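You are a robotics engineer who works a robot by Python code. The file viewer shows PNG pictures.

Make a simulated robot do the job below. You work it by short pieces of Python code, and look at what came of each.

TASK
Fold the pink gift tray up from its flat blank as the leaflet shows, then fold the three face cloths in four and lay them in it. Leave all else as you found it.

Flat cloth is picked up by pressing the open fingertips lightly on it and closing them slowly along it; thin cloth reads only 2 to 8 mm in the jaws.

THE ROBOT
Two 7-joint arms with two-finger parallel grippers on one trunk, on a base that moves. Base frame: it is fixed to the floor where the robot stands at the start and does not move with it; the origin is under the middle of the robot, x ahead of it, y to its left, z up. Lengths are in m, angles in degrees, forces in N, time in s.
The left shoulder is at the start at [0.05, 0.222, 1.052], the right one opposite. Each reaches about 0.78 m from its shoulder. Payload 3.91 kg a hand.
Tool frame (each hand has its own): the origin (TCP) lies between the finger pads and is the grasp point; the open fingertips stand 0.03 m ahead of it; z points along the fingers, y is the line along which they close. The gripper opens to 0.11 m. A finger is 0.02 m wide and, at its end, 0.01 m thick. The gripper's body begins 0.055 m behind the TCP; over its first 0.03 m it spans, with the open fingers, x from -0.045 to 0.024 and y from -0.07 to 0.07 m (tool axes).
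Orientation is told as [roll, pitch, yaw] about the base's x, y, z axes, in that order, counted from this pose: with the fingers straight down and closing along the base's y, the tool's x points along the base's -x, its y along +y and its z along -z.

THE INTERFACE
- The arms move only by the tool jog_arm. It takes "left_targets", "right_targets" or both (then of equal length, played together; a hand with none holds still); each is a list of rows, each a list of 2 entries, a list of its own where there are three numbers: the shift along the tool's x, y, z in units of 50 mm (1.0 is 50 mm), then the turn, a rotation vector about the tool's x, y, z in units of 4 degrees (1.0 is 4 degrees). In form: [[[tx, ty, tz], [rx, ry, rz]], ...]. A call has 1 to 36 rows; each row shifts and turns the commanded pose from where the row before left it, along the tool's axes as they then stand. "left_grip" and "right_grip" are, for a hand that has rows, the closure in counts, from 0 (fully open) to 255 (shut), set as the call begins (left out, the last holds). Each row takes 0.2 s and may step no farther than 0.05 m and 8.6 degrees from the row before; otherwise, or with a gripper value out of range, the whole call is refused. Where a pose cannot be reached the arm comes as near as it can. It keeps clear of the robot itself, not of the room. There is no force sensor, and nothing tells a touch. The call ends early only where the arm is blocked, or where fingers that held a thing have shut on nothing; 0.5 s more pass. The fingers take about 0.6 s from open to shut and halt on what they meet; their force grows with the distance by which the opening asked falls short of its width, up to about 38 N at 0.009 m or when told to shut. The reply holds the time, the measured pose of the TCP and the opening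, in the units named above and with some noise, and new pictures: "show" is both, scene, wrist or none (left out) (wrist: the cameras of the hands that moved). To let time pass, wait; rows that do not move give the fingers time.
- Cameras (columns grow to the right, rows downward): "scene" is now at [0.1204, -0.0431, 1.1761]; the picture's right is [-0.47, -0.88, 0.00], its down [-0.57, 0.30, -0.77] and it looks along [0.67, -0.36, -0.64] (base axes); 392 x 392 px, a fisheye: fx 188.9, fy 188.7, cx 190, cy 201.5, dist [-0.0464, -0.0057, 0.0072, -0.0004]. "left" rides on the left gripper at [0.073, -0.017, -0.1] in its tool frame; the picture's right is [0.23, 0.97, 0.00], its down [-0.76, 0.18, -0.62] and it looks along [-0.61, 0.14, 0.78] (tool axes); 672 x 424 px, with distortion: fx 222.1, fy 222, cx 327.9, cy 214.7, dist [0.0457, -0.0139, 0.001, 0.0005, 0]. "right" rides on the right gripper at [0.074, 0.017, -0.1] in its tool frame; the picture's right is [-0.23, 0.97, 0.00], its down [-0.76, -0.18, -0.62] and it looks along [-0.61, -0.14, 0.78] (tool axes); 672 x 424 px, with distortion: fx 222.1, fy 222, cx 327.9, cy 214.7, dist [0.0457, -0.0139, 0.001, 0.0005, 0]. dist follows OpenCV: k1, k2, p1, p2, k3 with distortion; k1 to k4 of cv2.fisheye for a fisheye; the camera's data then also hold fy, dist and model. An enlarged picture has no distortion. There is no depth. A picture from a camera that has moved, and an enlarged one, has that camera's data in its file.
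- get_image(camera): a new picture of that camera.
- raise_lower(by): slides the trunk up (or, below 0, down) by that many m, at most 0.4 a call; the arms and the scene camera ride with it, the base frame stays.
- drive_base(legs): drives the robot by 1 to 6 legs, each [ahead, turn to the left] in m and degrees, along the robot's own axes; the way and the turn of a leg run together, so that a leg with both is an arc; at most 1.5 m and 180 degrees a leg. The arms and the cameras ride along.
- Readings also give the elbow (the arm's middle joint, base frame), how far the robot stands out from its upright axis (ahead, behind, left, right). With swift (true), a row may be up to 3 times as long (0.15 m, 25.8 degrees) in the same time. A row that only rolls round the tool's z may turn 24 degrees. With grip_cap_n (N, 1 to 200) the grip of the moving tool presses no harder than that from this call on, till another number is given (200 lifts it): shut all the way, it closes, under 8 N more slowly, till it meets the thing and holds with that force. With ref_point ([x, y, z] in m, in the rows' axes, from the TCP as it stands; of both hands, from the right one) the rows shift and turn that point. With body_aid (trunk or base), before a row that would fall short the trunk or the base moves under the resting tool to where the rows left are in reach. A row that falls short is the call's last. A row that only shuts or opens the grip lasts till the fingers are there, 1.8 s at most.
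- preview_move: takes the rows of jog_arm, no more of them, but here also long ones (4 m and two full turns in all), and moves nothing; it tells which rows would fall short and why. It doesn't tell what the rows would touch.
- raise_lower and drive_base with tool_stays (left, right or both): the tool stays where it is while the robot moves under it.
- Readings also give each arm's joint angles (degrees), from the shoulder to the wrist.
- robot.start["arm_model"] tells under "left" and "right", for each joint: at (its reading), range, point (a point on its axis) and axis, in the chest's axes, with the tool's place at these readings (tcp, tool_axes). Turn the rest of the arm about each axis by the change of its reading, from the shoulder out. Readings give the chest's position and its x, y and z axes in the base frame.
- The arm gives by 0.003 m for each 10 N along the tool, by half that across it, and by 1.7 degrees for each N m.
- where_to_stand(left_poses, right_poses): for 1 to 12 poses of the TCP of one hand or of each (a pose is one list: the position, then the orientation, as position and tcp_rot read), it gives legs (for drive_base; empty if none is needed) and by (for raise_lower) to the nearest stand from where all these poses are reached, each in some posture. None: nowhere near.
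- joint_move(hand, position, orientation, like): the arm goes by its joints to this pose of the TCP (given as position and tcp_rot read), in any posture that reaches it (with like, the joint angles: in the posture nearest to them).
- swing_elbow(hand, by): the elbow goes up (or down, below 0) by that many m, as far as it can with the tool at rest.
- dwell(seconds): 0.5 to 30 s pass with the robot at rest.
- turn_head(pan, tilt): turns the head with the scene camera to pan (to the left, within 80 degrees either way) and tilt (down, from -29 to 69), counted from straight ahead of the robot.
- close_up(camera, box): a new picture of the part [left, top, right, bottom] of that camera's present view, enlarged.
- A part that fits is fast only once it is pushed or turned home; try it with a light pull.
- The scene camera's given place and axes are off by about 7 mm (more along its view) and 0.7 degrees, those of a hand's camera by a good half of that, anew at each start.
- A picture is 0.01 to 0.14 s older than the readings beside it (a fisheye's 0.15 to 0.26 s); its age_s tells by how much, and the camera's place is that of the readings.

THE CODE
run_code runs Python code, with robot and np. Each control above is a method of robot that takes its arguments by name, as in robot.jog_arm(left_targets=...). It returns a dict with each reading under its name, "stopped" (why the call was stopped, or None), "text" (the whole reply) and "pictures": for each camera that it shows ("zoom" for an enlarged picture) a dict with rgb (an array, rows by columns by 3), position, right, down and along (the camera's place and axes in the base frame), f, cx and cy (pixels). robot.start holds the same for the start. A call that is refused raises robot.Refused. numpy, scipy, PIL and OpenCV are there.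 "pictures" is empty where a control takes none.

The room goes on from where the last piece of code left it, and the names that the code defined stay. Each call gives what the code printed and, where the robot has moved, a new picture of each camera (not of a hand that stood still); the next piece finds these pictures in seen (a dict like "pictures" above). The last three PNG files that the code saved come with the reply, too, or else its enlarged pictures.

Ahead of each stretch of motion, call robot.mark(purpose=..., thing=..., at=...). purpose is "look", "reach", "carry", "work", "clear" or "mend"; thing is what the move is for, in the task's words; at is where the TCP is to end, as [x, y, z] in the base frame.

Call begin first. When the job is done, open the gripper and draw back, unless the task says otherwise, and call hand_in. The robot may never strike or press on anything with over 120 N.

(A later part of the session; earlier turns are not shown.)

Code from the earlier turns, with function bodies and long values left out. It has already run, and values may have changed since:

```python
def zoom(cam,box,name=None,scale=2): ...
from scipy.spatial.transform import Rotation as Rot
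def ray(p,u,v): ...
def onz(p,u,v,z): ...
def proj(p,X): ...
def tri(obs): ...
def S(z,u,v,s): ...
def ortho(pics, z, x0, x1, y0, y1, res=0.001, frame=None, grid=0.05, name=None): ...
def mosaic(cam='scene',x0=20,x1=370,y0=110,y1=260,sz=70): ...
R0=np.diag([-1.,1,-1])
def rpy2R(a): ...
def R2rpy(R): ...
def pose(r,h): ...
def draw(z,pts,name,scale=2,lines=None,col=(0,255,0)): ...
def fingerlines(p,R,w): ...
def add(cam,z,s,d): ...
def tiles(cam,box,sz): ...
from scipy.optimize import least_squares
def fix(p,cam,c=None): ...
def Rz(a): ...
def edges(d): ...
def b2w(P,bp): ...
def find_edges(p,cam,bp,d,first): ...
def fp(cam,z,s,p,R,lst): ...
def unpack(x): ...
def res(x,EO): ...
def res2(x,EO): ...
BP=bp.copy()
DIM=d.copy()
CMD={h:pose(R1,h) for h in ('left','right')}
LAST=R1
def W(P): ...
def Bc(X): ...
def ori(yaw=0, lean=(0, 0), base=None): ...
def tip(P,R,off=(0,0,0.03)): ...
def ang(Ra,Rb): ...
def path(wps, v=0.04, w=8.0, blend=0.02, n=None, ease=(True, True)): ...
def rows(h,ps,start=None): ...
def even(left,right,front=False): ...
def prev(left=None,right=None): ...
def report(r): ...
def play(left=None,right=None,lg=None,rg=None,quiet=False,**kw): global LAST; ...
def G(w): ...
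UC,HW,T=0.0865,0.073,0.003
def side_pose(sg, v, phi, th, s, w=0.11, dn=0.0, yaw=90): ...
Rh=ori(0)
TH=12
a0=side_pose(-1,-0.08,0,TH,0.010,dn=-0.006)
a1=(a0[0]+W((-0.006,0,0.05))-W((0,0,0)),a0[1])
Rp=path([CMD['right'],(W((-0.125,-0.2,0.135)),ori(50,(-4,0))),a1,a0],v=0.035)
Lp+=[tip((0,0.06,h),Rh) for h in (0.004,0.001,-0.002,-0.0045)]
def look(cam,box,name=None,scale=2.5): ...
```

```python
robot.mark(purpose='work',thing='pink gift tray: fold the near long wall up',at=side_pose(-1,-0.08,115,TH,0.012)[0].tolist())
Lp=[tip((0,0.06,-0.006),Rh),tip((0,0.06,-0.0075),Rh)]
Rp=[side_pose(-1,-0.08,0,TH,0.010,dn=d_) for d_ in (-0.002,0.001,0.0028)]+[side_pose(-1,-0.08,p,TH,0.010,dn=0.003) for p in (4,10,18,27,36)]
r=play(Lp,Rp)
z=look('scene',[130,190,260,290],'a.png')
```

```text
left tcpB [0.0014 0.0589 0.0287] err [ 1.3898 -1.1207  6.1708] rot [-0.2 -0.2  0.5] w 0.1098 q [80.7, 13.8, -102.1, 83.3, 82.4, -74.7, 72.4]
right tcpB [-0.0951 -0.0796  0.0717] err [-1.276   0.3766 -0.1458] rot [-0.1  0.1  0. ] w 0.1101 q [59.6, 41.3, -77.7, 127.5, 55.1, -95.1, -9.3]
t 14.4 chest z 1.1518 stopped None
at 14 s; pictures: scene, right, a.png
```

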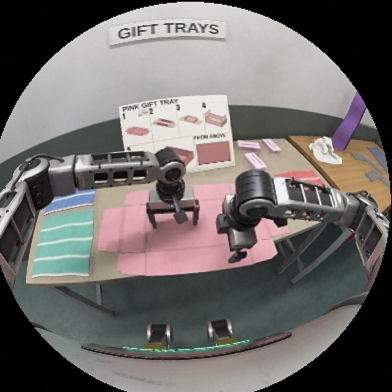

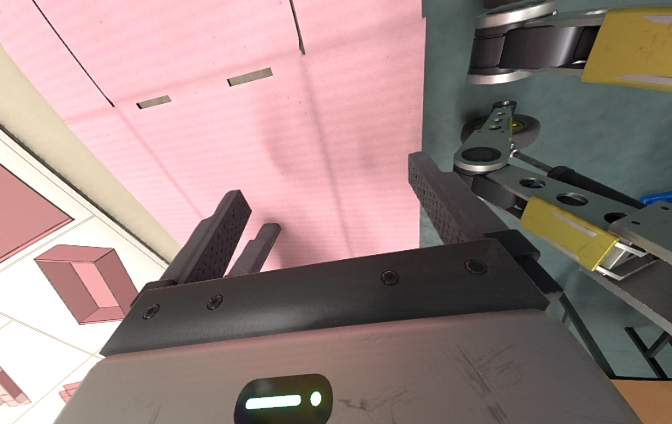

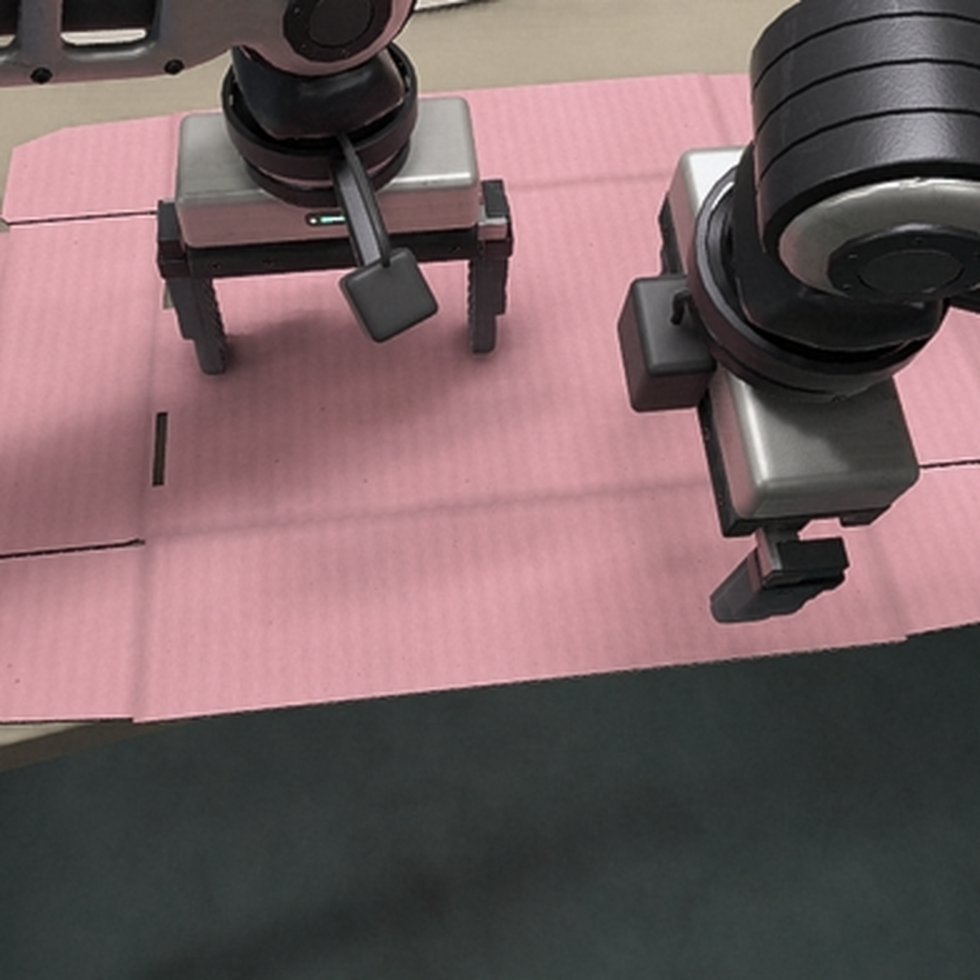

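```python
def refit(views,mask=None,bp0=None,it=3,verbose=True):
    bp=np.array(BP if bp0 is None else bp0,float);P,N,W_=edges(DIM)
    for k in range(it):
        EO=[((cam,p),find_edges(p,cam,bp,DIM,k==0)) for cam,p in views]
        D=[]
        for (cam,p),o in EO:
            if len(o)==0: continue
            i=o[:,0].astype(int);X=np.atleast_2d(onz(fix(p,cam),o[:,1],o[:,2],bp[2]))
            for ii,xx in zip(i,X):
                if mask is None or mask(P[ii]): D.append((ii,*xx))
        D=np.array(D);i=D[:,0].astype(int)
        def rs(y):
            L=((D[:,1:]-[y[0],y[1],bp[2]])@Rz(y[2]))[:,:2];return ((L-P[i])*N[i]).sum(1)/.0006
        s=least_squares(rs,bp[[0,1,3]],loss='cauchy',x_scale=[.001,.001,.1]);bp[[0,1,3]]=s.x
    if verbose: print('fit',bp,len(D),np.median(np.abs(s.fun))*.6,'mm')
    return bp
Ms=tiles('scene',[85,170,300,290],(65,65));Mr=tiles('right',[0,0,480,260],(240,150));Ml=tiles('left',[0,0,671,300],(340,215))
bp=refit([('scene',p) for p in Ms]+[('right',p) for p in Mr]+[('left',p) for p in Ml],mask=lambda q:q[0]>-.1)
print(Bc(bp[:3]),bp[3]-BP[3])
ortho([fix(p,'scene') for p in Ms],bp[2],-0.2,0.2,-0.34,0.34,0.0005,frame=(bp[:2],bp[3]),grid=0.05,name='a.png');
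ortho([fix(p,'right') for p in Mr],bp[2],-0.2,0.2,-0.34,0.34,0.0005,frame=(bp[:2],bp[3]),grid=0.05,name='b.png');
```

```text
fit [  0.5826  -0.3037   0.8044 -20.5448] 156 0.18429633056818442 mm
[ 0.003  -0.0009  0.    ] 0.7864213434002743
at 14 s; pictures: a.png, b.png
```

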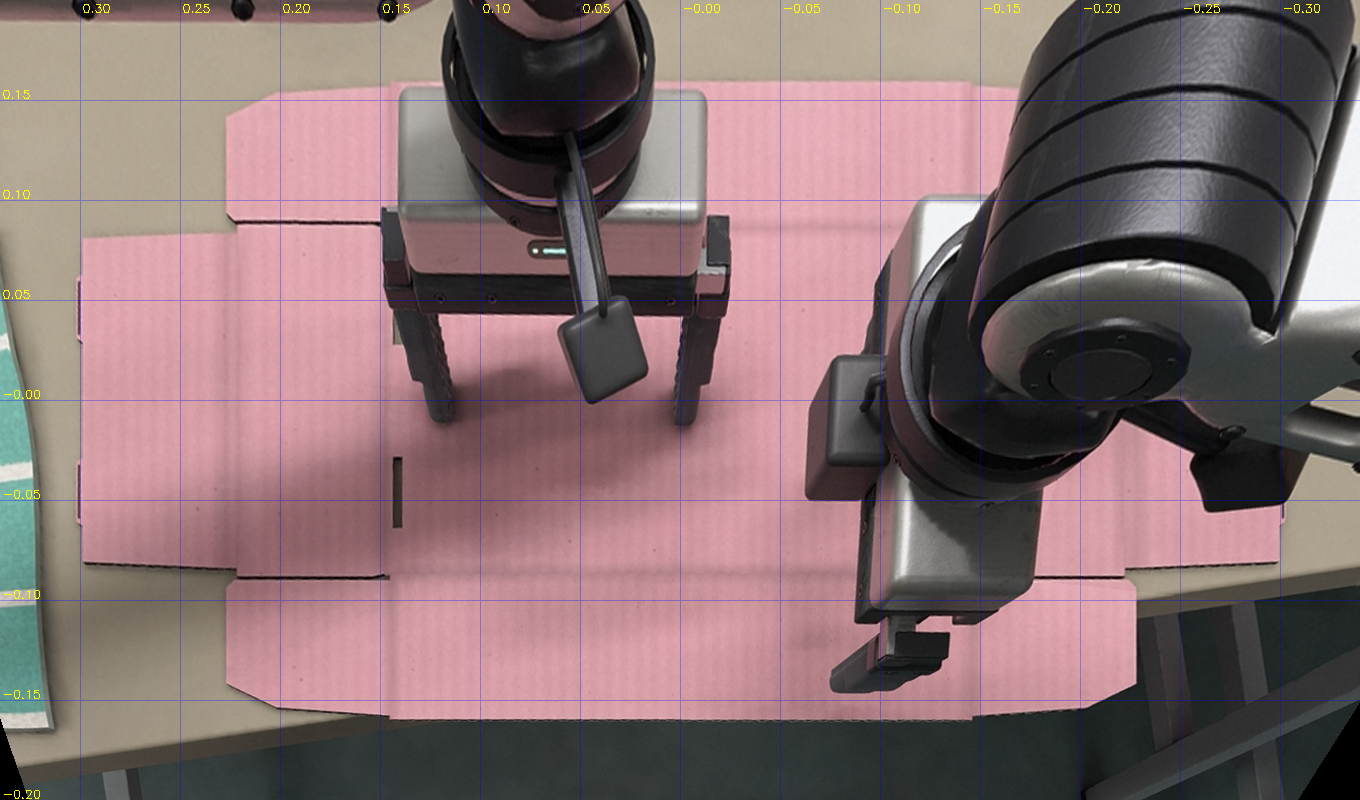

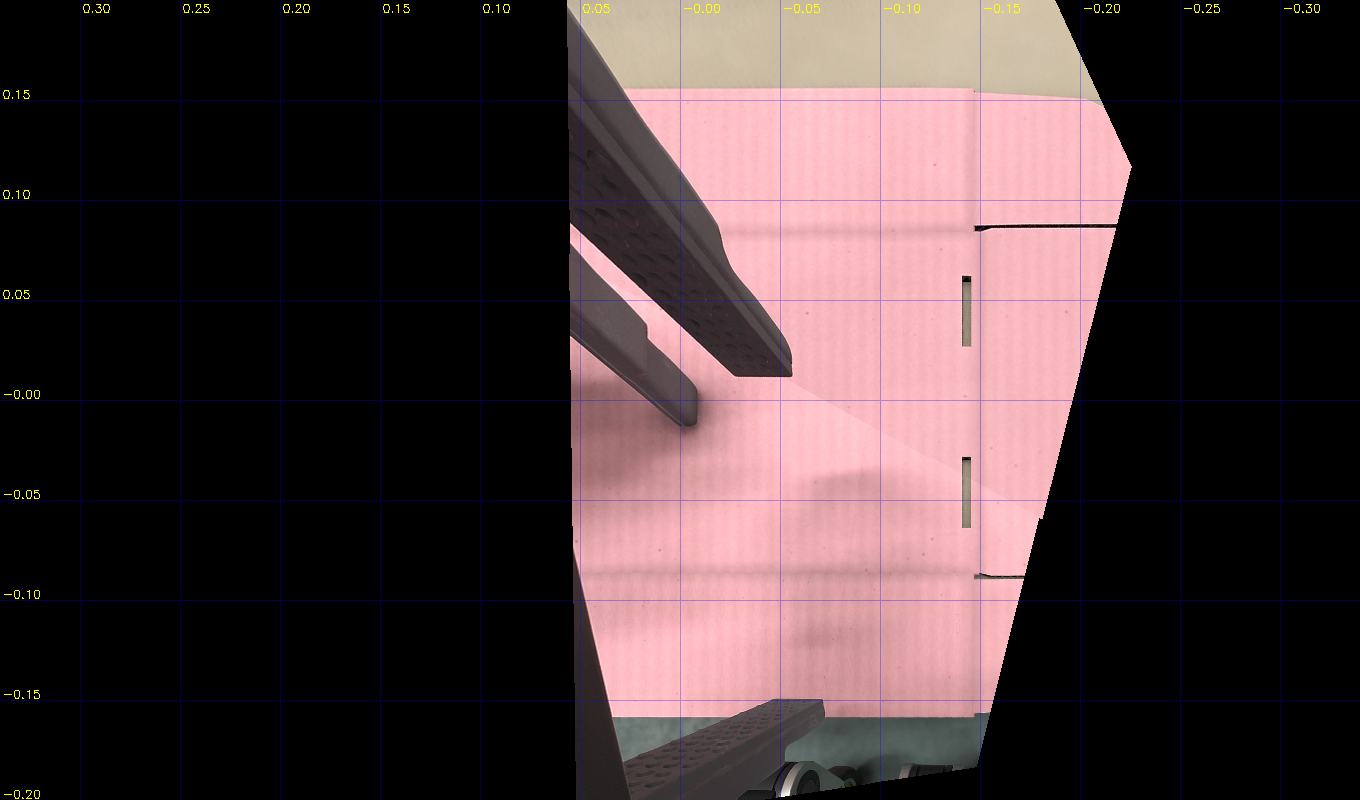

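```python
BP=bp.copy();BP[2]=0.8032
def sync(h,r=None):
    CMD[h]=pose(r or LAST,h)
sync('right')
for TH in (30,25):
    a0=side_pose(-1,-0.08,0,TH,0.028,dn=-0.005)
    b0=side_pose(-1,-0.08,0,20,-0.004,dn=-0.012)
    Rp=path([CMD['right'],b0,a0],v=0.02,blend=0.008)
    print(len(Rp),Bc(a0[0]))
    prev(None,Rp+[side_pose(-1,-0.08,p,TH,0.028) for p in range(0,130,10)]);
```

```text
5 [-0.1172 -0.08    0.0237]
every row is in reach
5 [-0.115  -0.08    0.0199]
every row is in reach
at 14 s; pictures: scene
```

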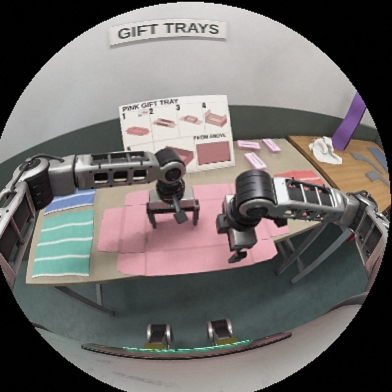

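```python
TH=30
a0=side_pose(-1,-0.08,0,TH,0.028,dn=-0.004)
b0=side_pose(-1,-0.08,0,20,-0.006,dn=-0.012)
Rp=path([CMD['right'],b0,a0],v=0.02,blend=0.006,ease=(True,False))
Rp+=[side_pose(-1,-0.08,p,TH,0.028) for p in (0,5,12,20,28,33)]
robot.mark(purpose='mend',thing='pink gift tray: scoop the near long wall up from below',at=Rp[-1][0].tolist())
r=play(None,Rp)
z=look('scene',[130,190,260,290],'a.png')
z2=look('right',[300,90,520,260],'b.png',1.5)
```

```text
left tcpB [-0.0003  0.0593  0.0301] err [ 1.8658 -1.5962  6.3708] rot [-0.3 -0.2  0.8] w 0.1098 q [80.7, 13.8, -102.0, 83.2, 82.4, -74.6, 72.7]
right tcpB [-0.1035 -0.081   0.0642] err [-1.542  -1.0095 -2.0327] rot [-0.   0.2  0. ] w 0.1101 q [54.4, 44.3, -84.8, 136.6, 28.3, -93.0, -3.3]
t 16.9 chest z 1.1518 stopped None
at 17 s; pictures: scene, right, a.png, b.png
```

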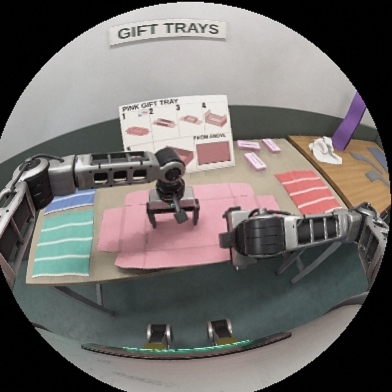

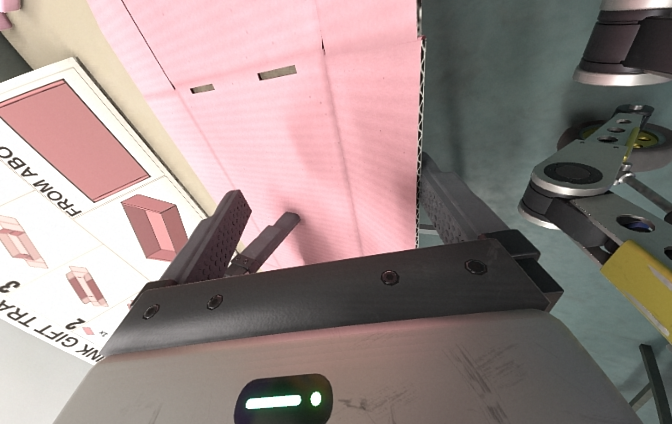

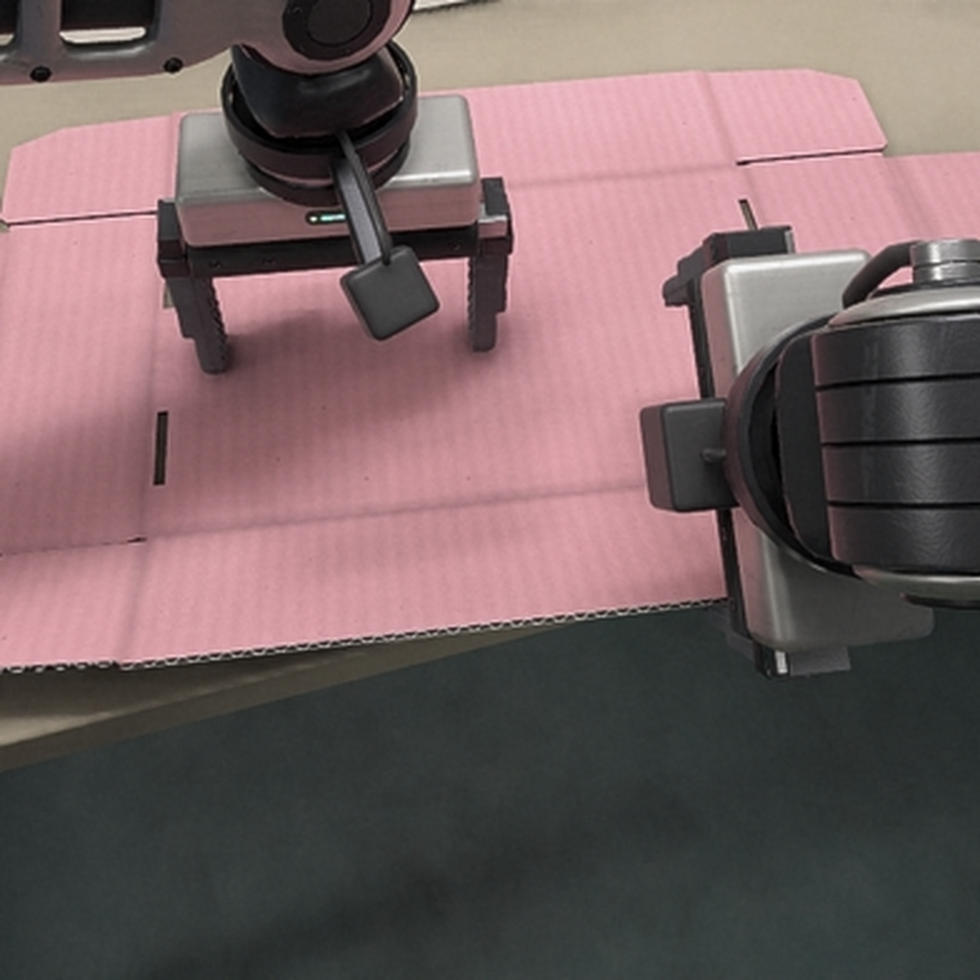

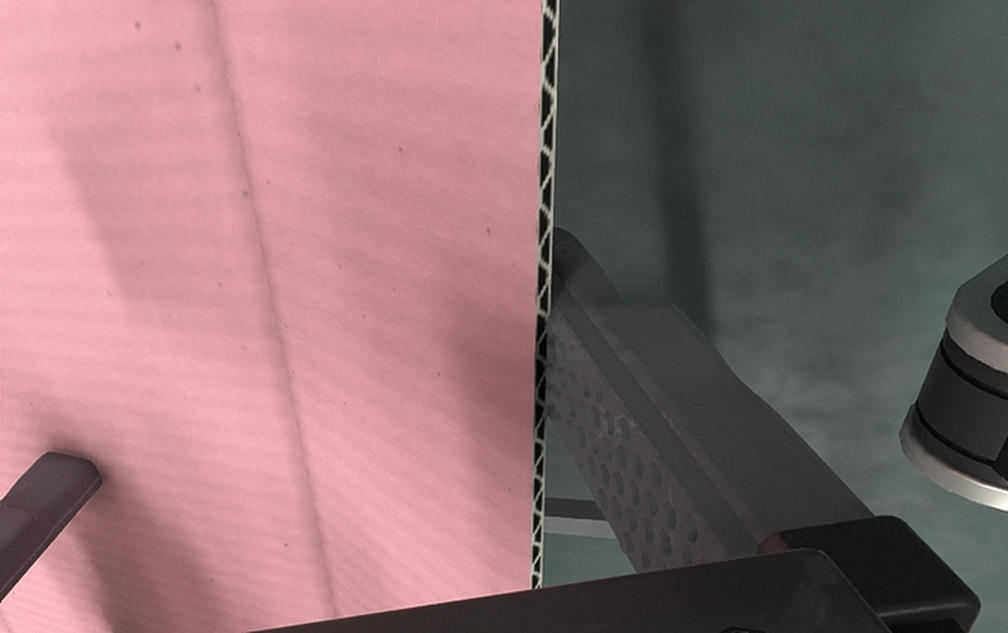

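```python
Ms=tiles('scene',[85,170,300,290],(65,65));Mr=tiles('right',[150,0,480,260],(200,130))
bp=refit([('scene',p) for p in Ms],mask=lambda q:q[0]>-.07)
print(Bc(bp[:3]),bp[3]-BP[3])
def wall_angle(z,u,v,s,sg=-1,R_=HW,bp=None):
    bp=BP if bp is None else bp
    d=ray(z,(u+.5)/s-.5,(v+.5)/s-.5)@Rz(bp[3]);o=(z['position']-bp[:3])@Rz(bp[3])
    a=d[0]**2+d[2]**2;oo=np.array([o[0]-sg*UC,o[2]]);b=2*(oo[0]*d[0]+oo[1]*d[2]);c=oo@oo-R_**2
    D=b*b-4*a*c
    if D<0: return None
    out=[]
    for t in ((-b-np.sqrt(D))/2/a,(-b+np.sqrt(D))/2/a):
        X=o+t*d;out.append((round(np.degrees(np.arctan2(X[2],sg*(X[0]-sg*UC))),1),X.round(4)))
    return out
print(wall_angle(z,400,626,2.5,bp=bp),wall_angle(z,700,599,2.5,bp=bp),wall_angle(z,150,658,2.5,bp=bp))
print(wall_angle(z2,540,100,1.5,bp=bp),wall_angle(z2,533,380,1.5,bp=bp))
p,R=pose(LAST,'right')
for uv in ((553,300),(547,400),(538,300),(533,400)):
    d=ray(z2,uv[0]/1.5,uv[1]/1.5)@R;o=(z2['position']-p)@R;t=(0.055-o[1])/d[1];print('on pad plane',o+t*d)
ortho([fix(p,'right') for p in Mr],bp[2],-0.2,0.2,-0.34,0.1,0.0005,frame=(bp[:2],bp[3]),grid=0.05,name='b.png');
```

```text
fit [  0.5846  -0.3047   0.8032 -20.146 ] 82 0.19112406585670985 mm
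[ 0.0022 -0.0002  0.    ] 0.39887456754611605
[(np.float64(29.4), array([-0.1501,  0.0466,  0.0359])), (np.float64(-74.4), array([-0.1062,  0.0465, -0.0703]))] [(np.float64(27.3), array([-0.1514, -0.0624,  0.0335])), (np.float64(-71.7), array([-0.1094, -0.0884, -0.0693]))] [(np.float64(28.0), array([-0.151 ,  0.1348,  0.0343])), (np.float64(-72.5), array([-0.1084,  0.1559, -0.0696]))]
[(np.float64(28.9), array([-0.1504, -0.1192,  0.0353])), (np.float64(-53.5), array([-0.1299, -0.0875, -0.0587]))] [(np.float64(29.2), array([-0.1502, -0.0791,  0.0356])), (np.float64(-54.0), array([-0.1294, -0.0114, -0.0591]))]
on pad plane [0.0117 0.055  0.0034]
on pad plane [-0.006   0.055   0.0043]
on pad plane [0.0084 0.055  0.0097]
on pad plane [-0.0106  0.055   0.0109]
at 17 s; pictures: b.png
```

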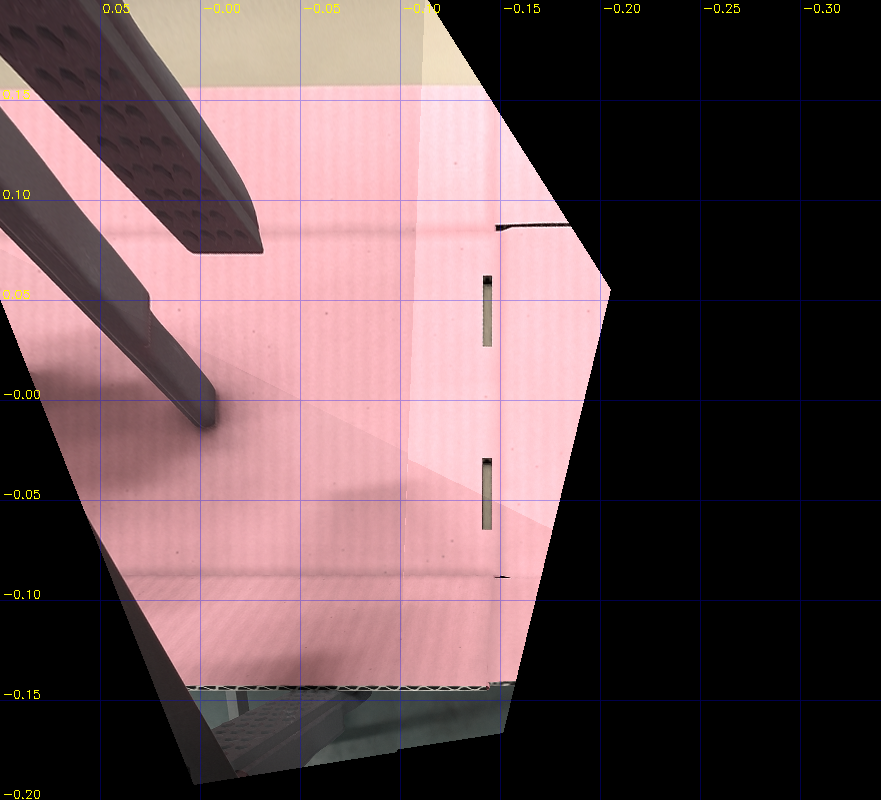

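```python
BP=bp.copy()
def side_pose(sg,v,phi,th,s,w=0.11,dn=0.0,yaw=90):
    f,t=np.radians(phi),np.radians(th)
    d=np.array([sg*np.cos(f),0,np.sin(f)]);no=np.array([sg*np.sin(f),0,-np.cos(f)]);H=np.array([sg*UC,v,-0.0005])
    tz=np.array([-sg*np.sin(t),0,-np.cos(t)]);pn=np.array([-sg*np.cos(t),0,np.sin(t)])
    P=(H+HW*d+.0025*no+s*tz) if phi+th<90 else (H+(HW-s)*d+.0025*no)
    R=ori(yaw,(sg*th,0));side=np.sign((R[:,1]@Rz(BP[3]))[0]*sg)
    return tip(P+dn*pn,R,(0,side*w/2,0.03))
seq=[(40,29,.025),(50,27,.023),(61,24,.021),(72,21,.019),(83,18,.017),(94,15,.015),(104,12,.014),(113,10,.014),(120,9,.014),(121,9,.014)]
Rp=[side_pose(-1,-0.08,p,t,s) for p,t,s in seq]
robot.mark(purpose='work',thing='pink gift tray: fold the near long wall up and crease it',at=Rp[-1][0].tolist())
r=play(None,Rp)
z=look('scene',[130,190,260,290],'a.png')
z2=look('right',[200,0,520,260],'b.png',1.5)
```

```text
left tcpB [-0.0014  0.0603  0.0299] err [ 2.6212 -0.7954  6.1708] rot [-0.2 -0.4  0.5] w 0.1098 q [80.7, 13.8, -102.1, 83.1, 82.2, -74.5, 72.4]
right tcpB [-0.0097 -0.0799  0.0915] err [-1.0523  0.0637  1.905 ] rot [0.1 0.5 0.3] w 0.1101 q [66.3, 35.5, -74.0, 105.7, 64.4, -92.9, -26.2]
t 19.2 chest z 1.152 stopped None
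at 19 s; pictures: scene, right, a.png, b.png
```

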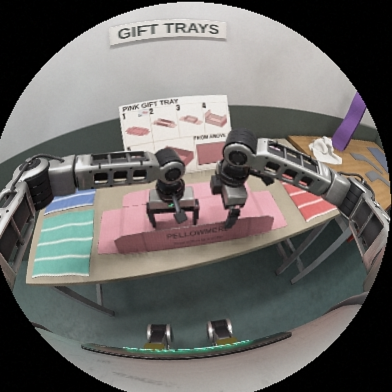

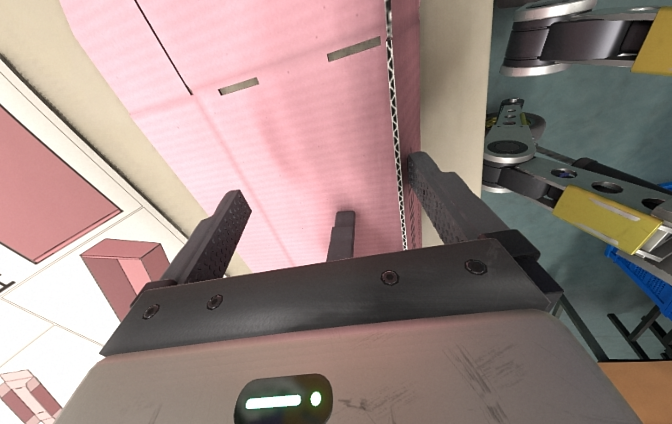

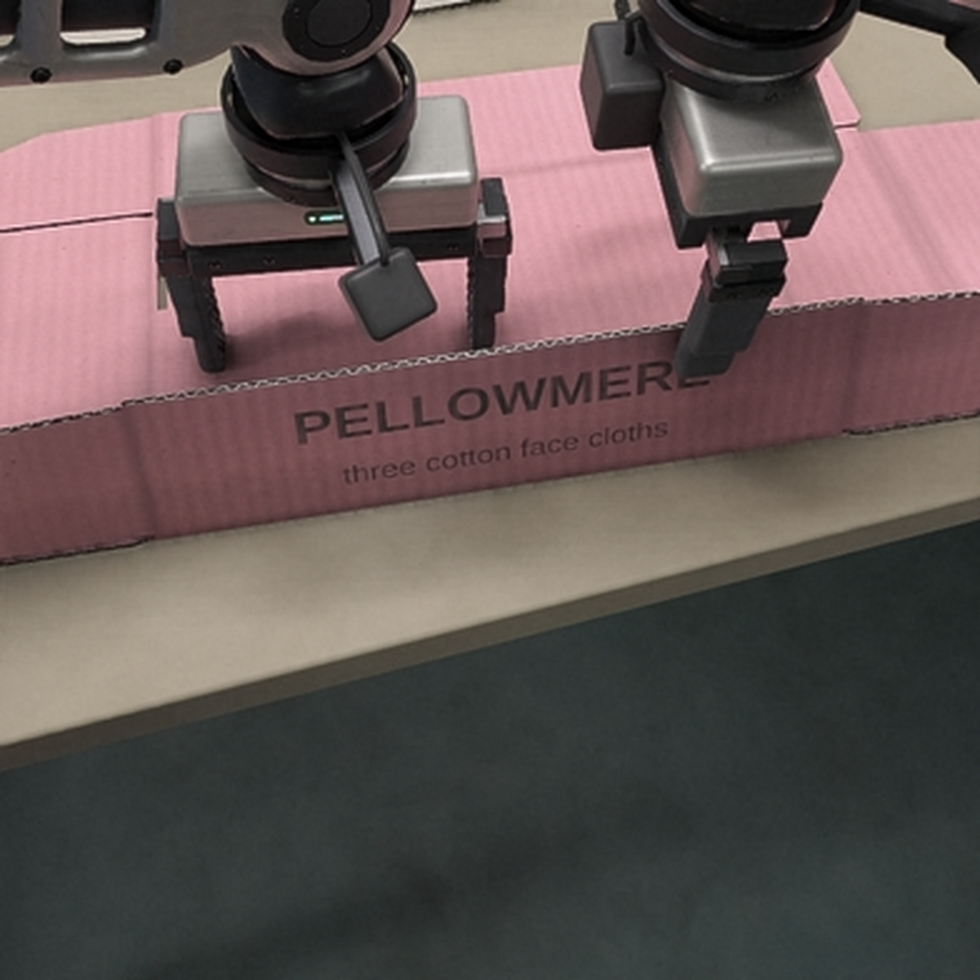

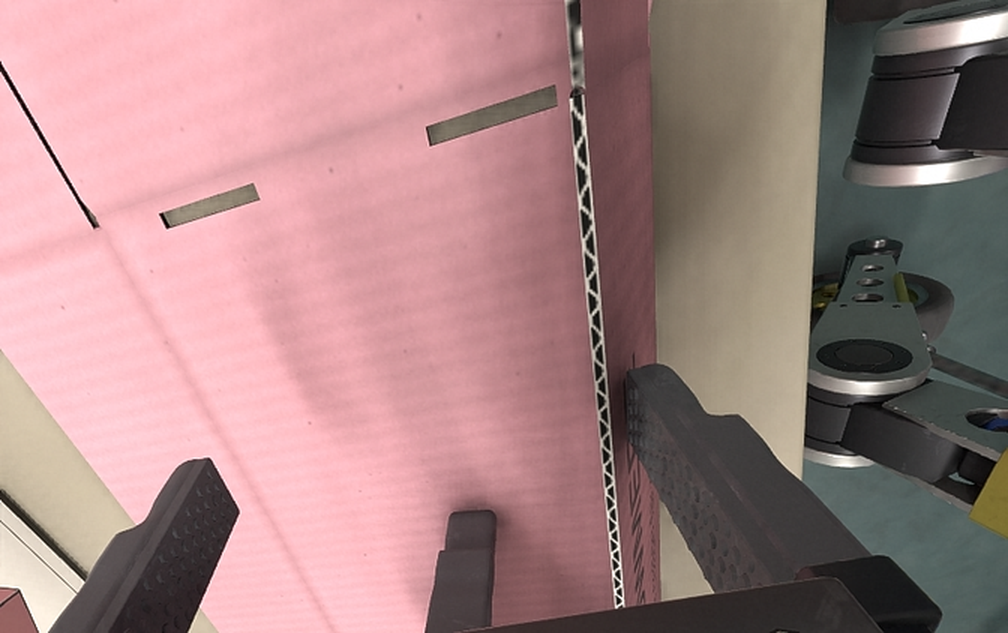

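```python
def fitpts(obs,z0=None):
    # obs: (picture, u, v, scale, blank point uv)
    z0=BP[2] if z0 is None else z0
    X=np.array([onz(z,(u+.5)/s-.5,(v+.5)/s-.5,z0)[:2] for z,u,v,s,q in obs]);Q=np.array([o[4] for o in obs],float)
    xm,qm=X.mean(0),Q.mean(0);Hh=(Q-qm).T@(X-xm);a=np.degrees(np.arctan2(Hh[0,1]-Hh[1,0],Hh[0,0]+Hh[1,1]))
    o=xm-Rz(a)[:2,:2]@qm;print('res mm',(np.linalg.norm(X-(Q@Rz(a)[:2,:2].T+o),axis=1)*1000).round(1))
    return np.array([o[0],o[1],z0,a])
bp=fitpts([(z2,556,96,1.5,(-.0636,-.1417)),(z2,428,136,1.5,(-.028,-.1417)),(z2,256,191,1.5,(.028,-.1417)),(z2,163,221,1.5,(.0636,-.1417)),(z,152,214,2.5,(.089,.1455))])
print(bp)
Ms=tiles('scene',[85,160,300,280],(65,65));Ml=tiles('left',[0,0,671,300],(340,215));Mr=tiles('right',[0,0,420,200],(220,140))
bp=refit([('scene',p) for p in Ms]+[('right',p) for p in Mr]+[('left',p) for p in Ml],mask=lambda q:q[0]>-.07,bp0=bp)
print(Bc(bp[:3]),bp[3]-BP[3])
print(wall_angle(z,400,362,2.5,bp=bp),wall_angle(z,820,302,2.5,bp=bp))
print(wall_angle(z2,578,200,1.5,bp=bp),wall_angle(z2,602,450,1.5,bp=bp))
ortho([fix(p,'scene') for p in Ms],bp[2],-0.2,0.25,-0.36,0.36,0.0005,frame=(bp[:2],bp[3]),grid=0.05,name='a.png');
```

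```text
res mm [0.1 0.3 0.5 0.6 1.5]
[  0.5912  -0.3067   0.8032 -16.9722]
fit [  0.5919  -0.3068   0.8032 -17.1099] 122 0.4876126280974058 mm
[0.0075 0.0005 0.    ] 3.0360384902505935
[(np.float64(105.6), array([-0.0669,  0.0412,  0.0703])), (np.float64(-173.4), array([-0.014 ,  0.0365, -0.0084]))] [(np.float64(106.2), array([-0.0662, -0.1276,  0.0701])), (np.float64(-174.1), array([-0.0139, -0.1654, -0.0075]))]
[(np.float64(107.9), array([-0.0641, -0.1298,  0.0695])), (np.float64(-102.9), array([-0.0702, -0.1021, -0.0712]))] [(np.float64(107.7), array([-0.0643, -0.0744,  0.0696])), (np.float64(-102.4), array([-0.0708,  0.0188, -0.0713]))]
at 19 s; pictures: a.png
```

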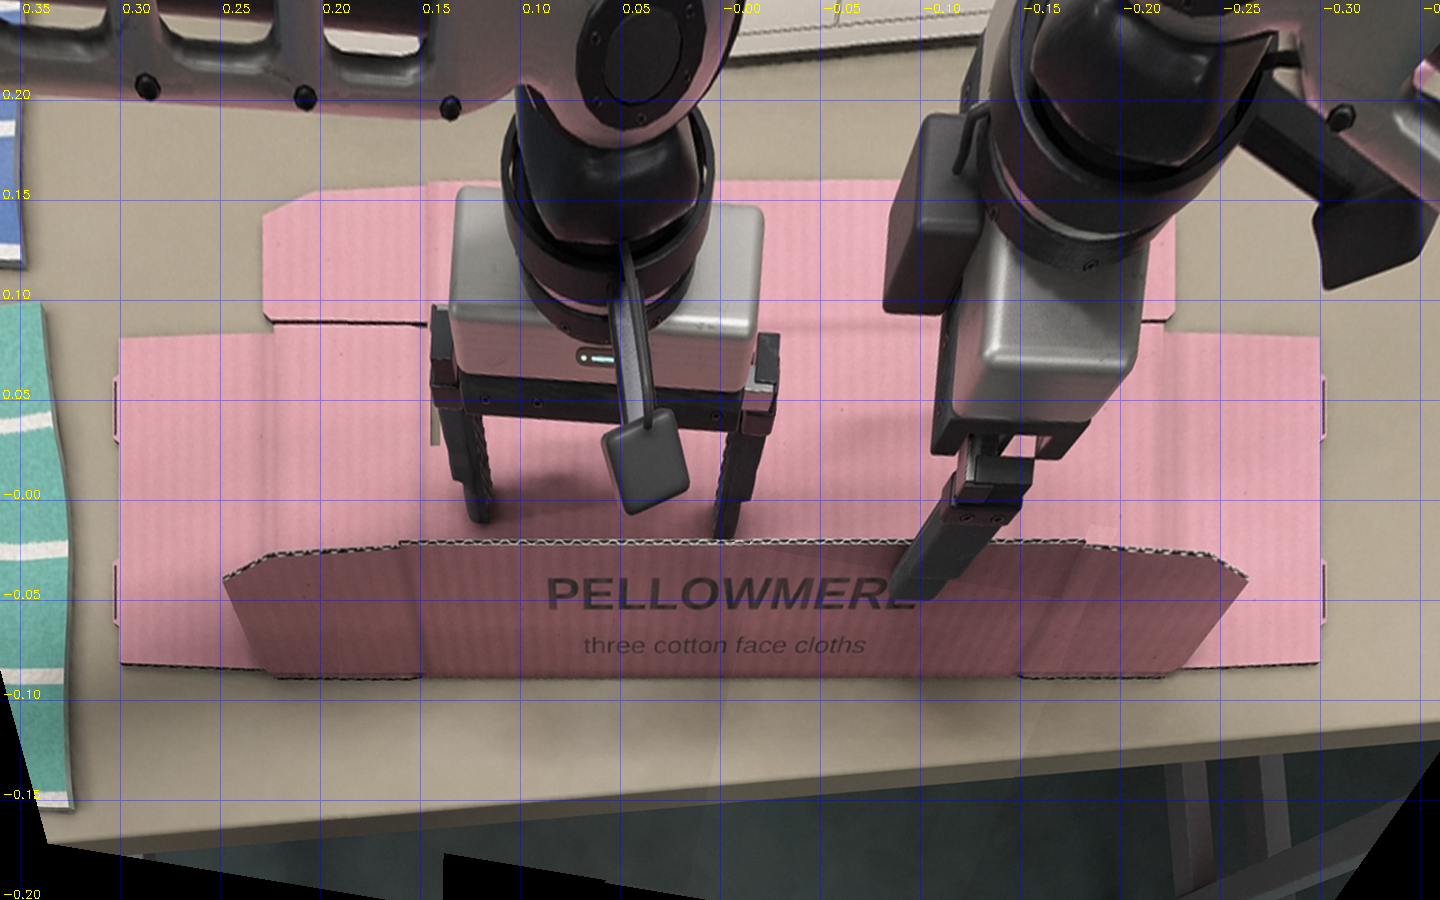

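```python
BP=bp.copy()
pL,RL=pose(LAST,'left');print(Bc(pL))
hold=(np.r_[pL[:2],0.8031+0.03-0.0095],RL@Rot.from_rotvec(RL.T@np.array([0,0,0.])).as_matrix())
hold=(hold[0],Rz(R2rpy(RL)[2])@R0)
print(Bc(CMD['right'][0]),Bc(side_pose(-1,-0.08,108,9,.014)[0]))
Rp=[side_pose(-1,-0.078,p,9,.014) for p in (101,90,79,74)]
r=play([hold],Rp)
z=look('scene',[130,190,260,290],'a.png')
z2=look('right',[200,0,520,260],'b.png',1.5)
```

```text
[-0.0057  0.0602  0.0299]
[-0.0204 -0.0795  0.0896] [-0.021  -0.08    0.0946]
left tcpB [-0.0053  0.0598  0.0298] err [ 0.4338 -0.3896  9.4   ] rot [-0.2 -0.2  0.2] w 0.1098 q [80.6, 13.6, -102.0, 82.5, 82.5, -74.7, 72.2]
right tcpB [-0.0579 -0.078   0.0938] err [-0.6821  0.0397  0.4101] rot [-0.   0.  -0.1] w 0.1101 q [64.8, 38.9, -74.3, 114.9, 63.8, -93.9, -23.2]
t 20.5 chest z 1.152 stopped None
at 20 s; pictures: scene, right, a.png, b.png
```

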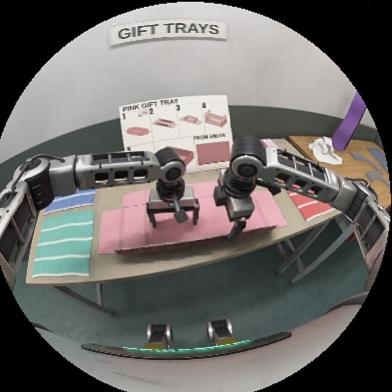

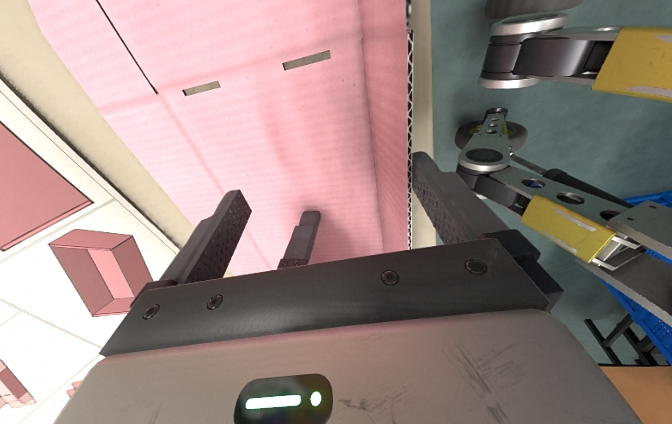

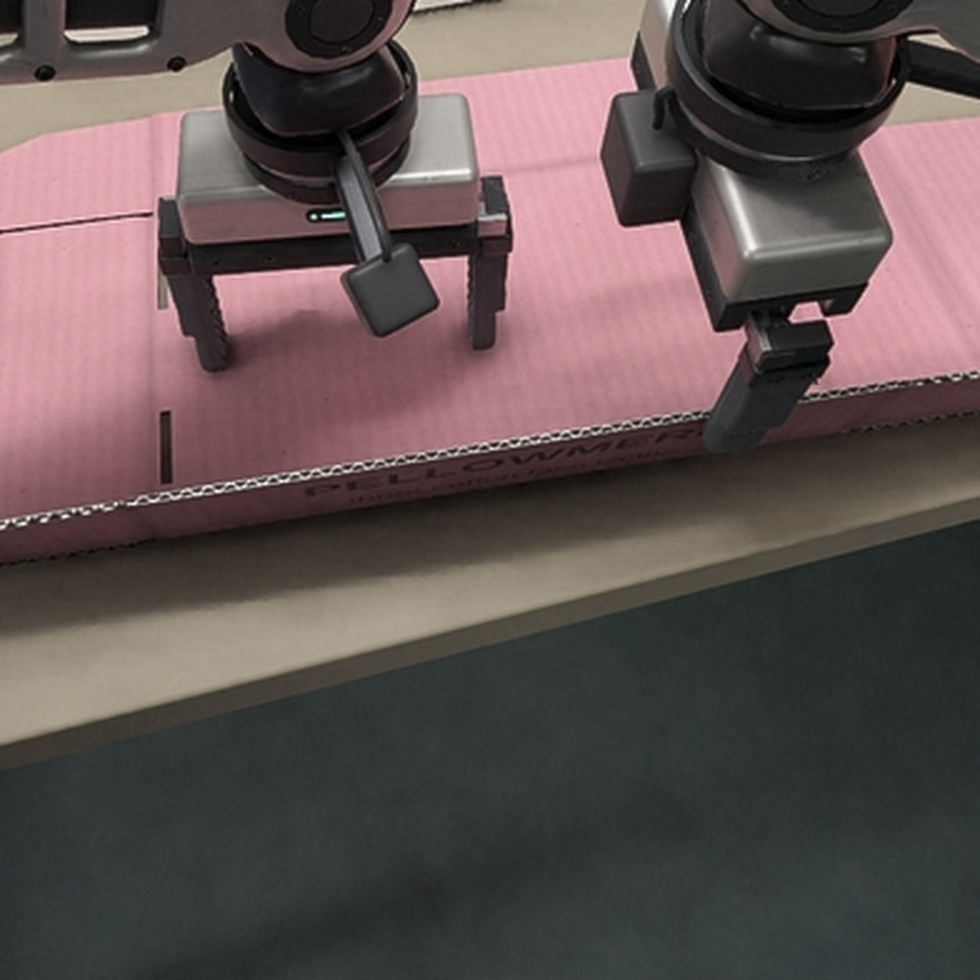

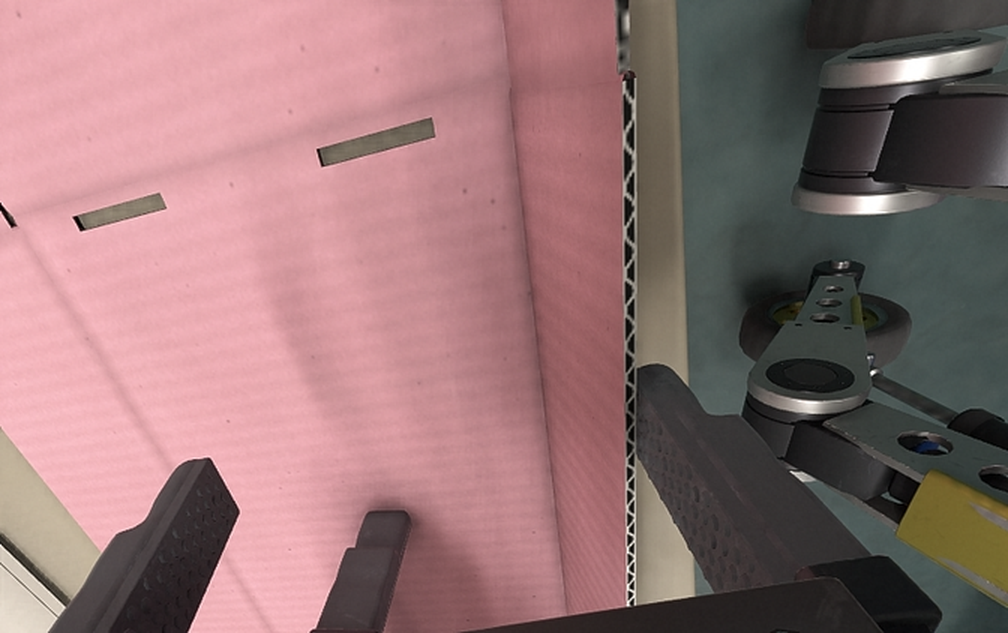

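```python
print(wall_angle(z,400,452,2.5),wall_angle(z2,623,300,1.5))
Rp=[side_pose(-1,-0.078,p,9,.016) for p in (66,57,52)]
r=play(None,Rp)
z=look('scene',[130,190,260,290],'a.png')
z2=look('right',[200,0,520,260],'b.png',1.5)
```

```text
[(np.float64(74.7), array([-0.1057,  0.0468,  0.0704])), (np.float64(-134.5), array([-0.0353,  0.0412, -0.052 ]))] [(np.float64(74.6), array([-0.1059, -0.11  ,  0.0704])), (np.float64(-62.3), array([-0.1205, -0.0615, -0.0646]))]
left tcpB [-0.0053  0.0598  0.0298] err [ 0.4338 -0.3896  9.4   ] rot [-0.2 -0.2  0.2] w 0.1098 q [80.6, 13.6, -101.9, 82.5, 82.5, -74.7, 72.2]
right tcpB [-0.082  -0.0777  0.0777] err [-0.7655  0.3454 -0.2172] rot [-0.  -0.1 -0.1] w 0.1101 q [62.0, 40.7, -75.8, 119.7, 60.9, -93.0, -20.1]
t 21.5 chest z 1.1519 stopped None
at 22 s; pictures: scene, right, a.png, b.png
```

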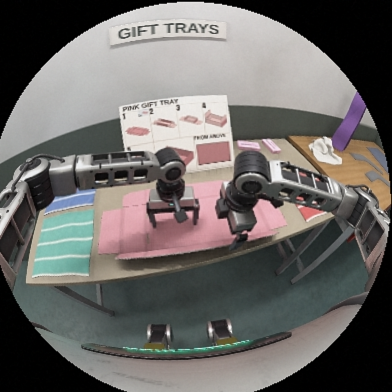

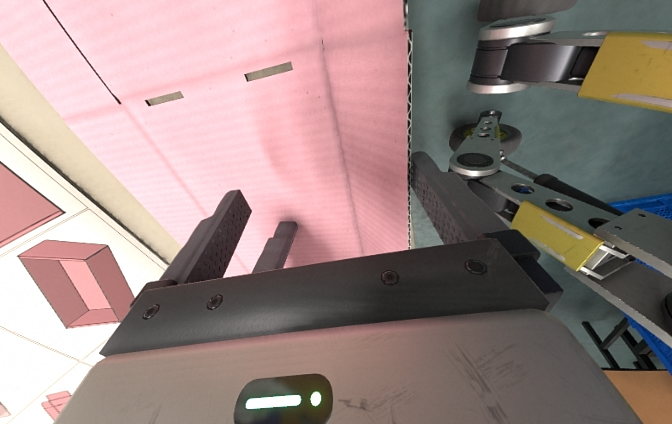

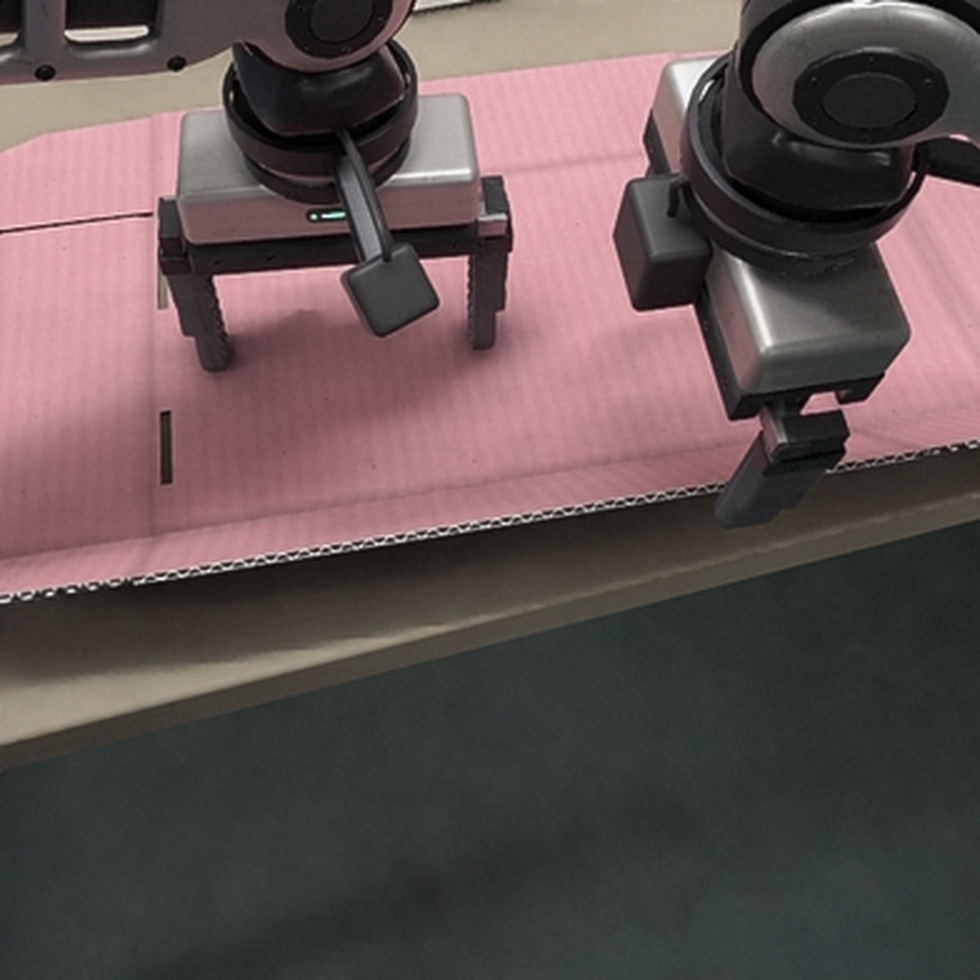

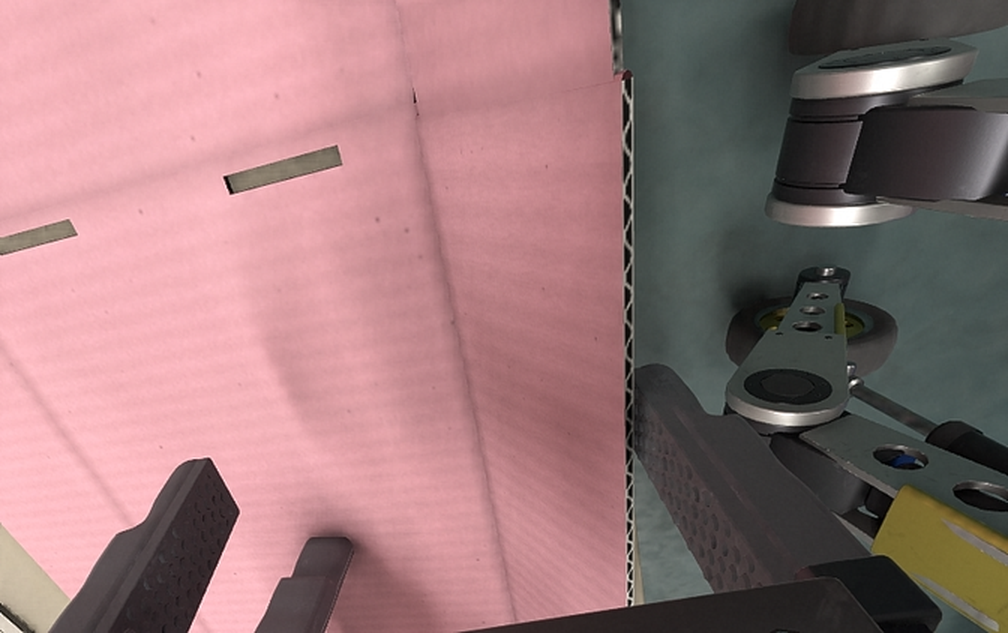

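```python
print(wall_angle(z,400,535,2.5),wall_angle(z2,623,300,1.5))
Rp=[side_pose(-1,-0.078,p,9,.018,dn=-0.002) for p in (45,37,33)]
r=play(None,Rp)
z=look('scene',[130,190,260,290],'a.png')
z2=look('right',[200,0,520,260],'b.png',1.5)
```

```text
[(np.float64(52.1), array([-0.1314,  0.0507,  0.0576])), (np.float64(-104.6), array([-0.068 ,  0.0463, -0.0706]))] [(np.float64(54.0), array([-0.1294, -0.1115,  0.059 ])), (np.float64(-41.9), array([-0.1408, -0.0728, -0.0487]))]
left tcpB [-0.0053  0.0598  0.0298] err [ 0.4338 -0.3896  9.4   ] rot [-0.2 -0.2  0.2] w 0.1098 q [80.6, 13.6, -101.9, 82.5, 82.5, -74.7, 72.2]
right tcpB [-0.0989 -0.0778  0.0578] err [-0.327   0.1669  0.4947] rot [-0.  -0.1 -0.1] w 0.1101 q [59.1, 41.9, -77.7, 122.0, 57.4, -91.4, -18.2]
t 22.6 chest z 1.152 stopped None
at 23 s; pictures: scene, right, a.png, b.png
```

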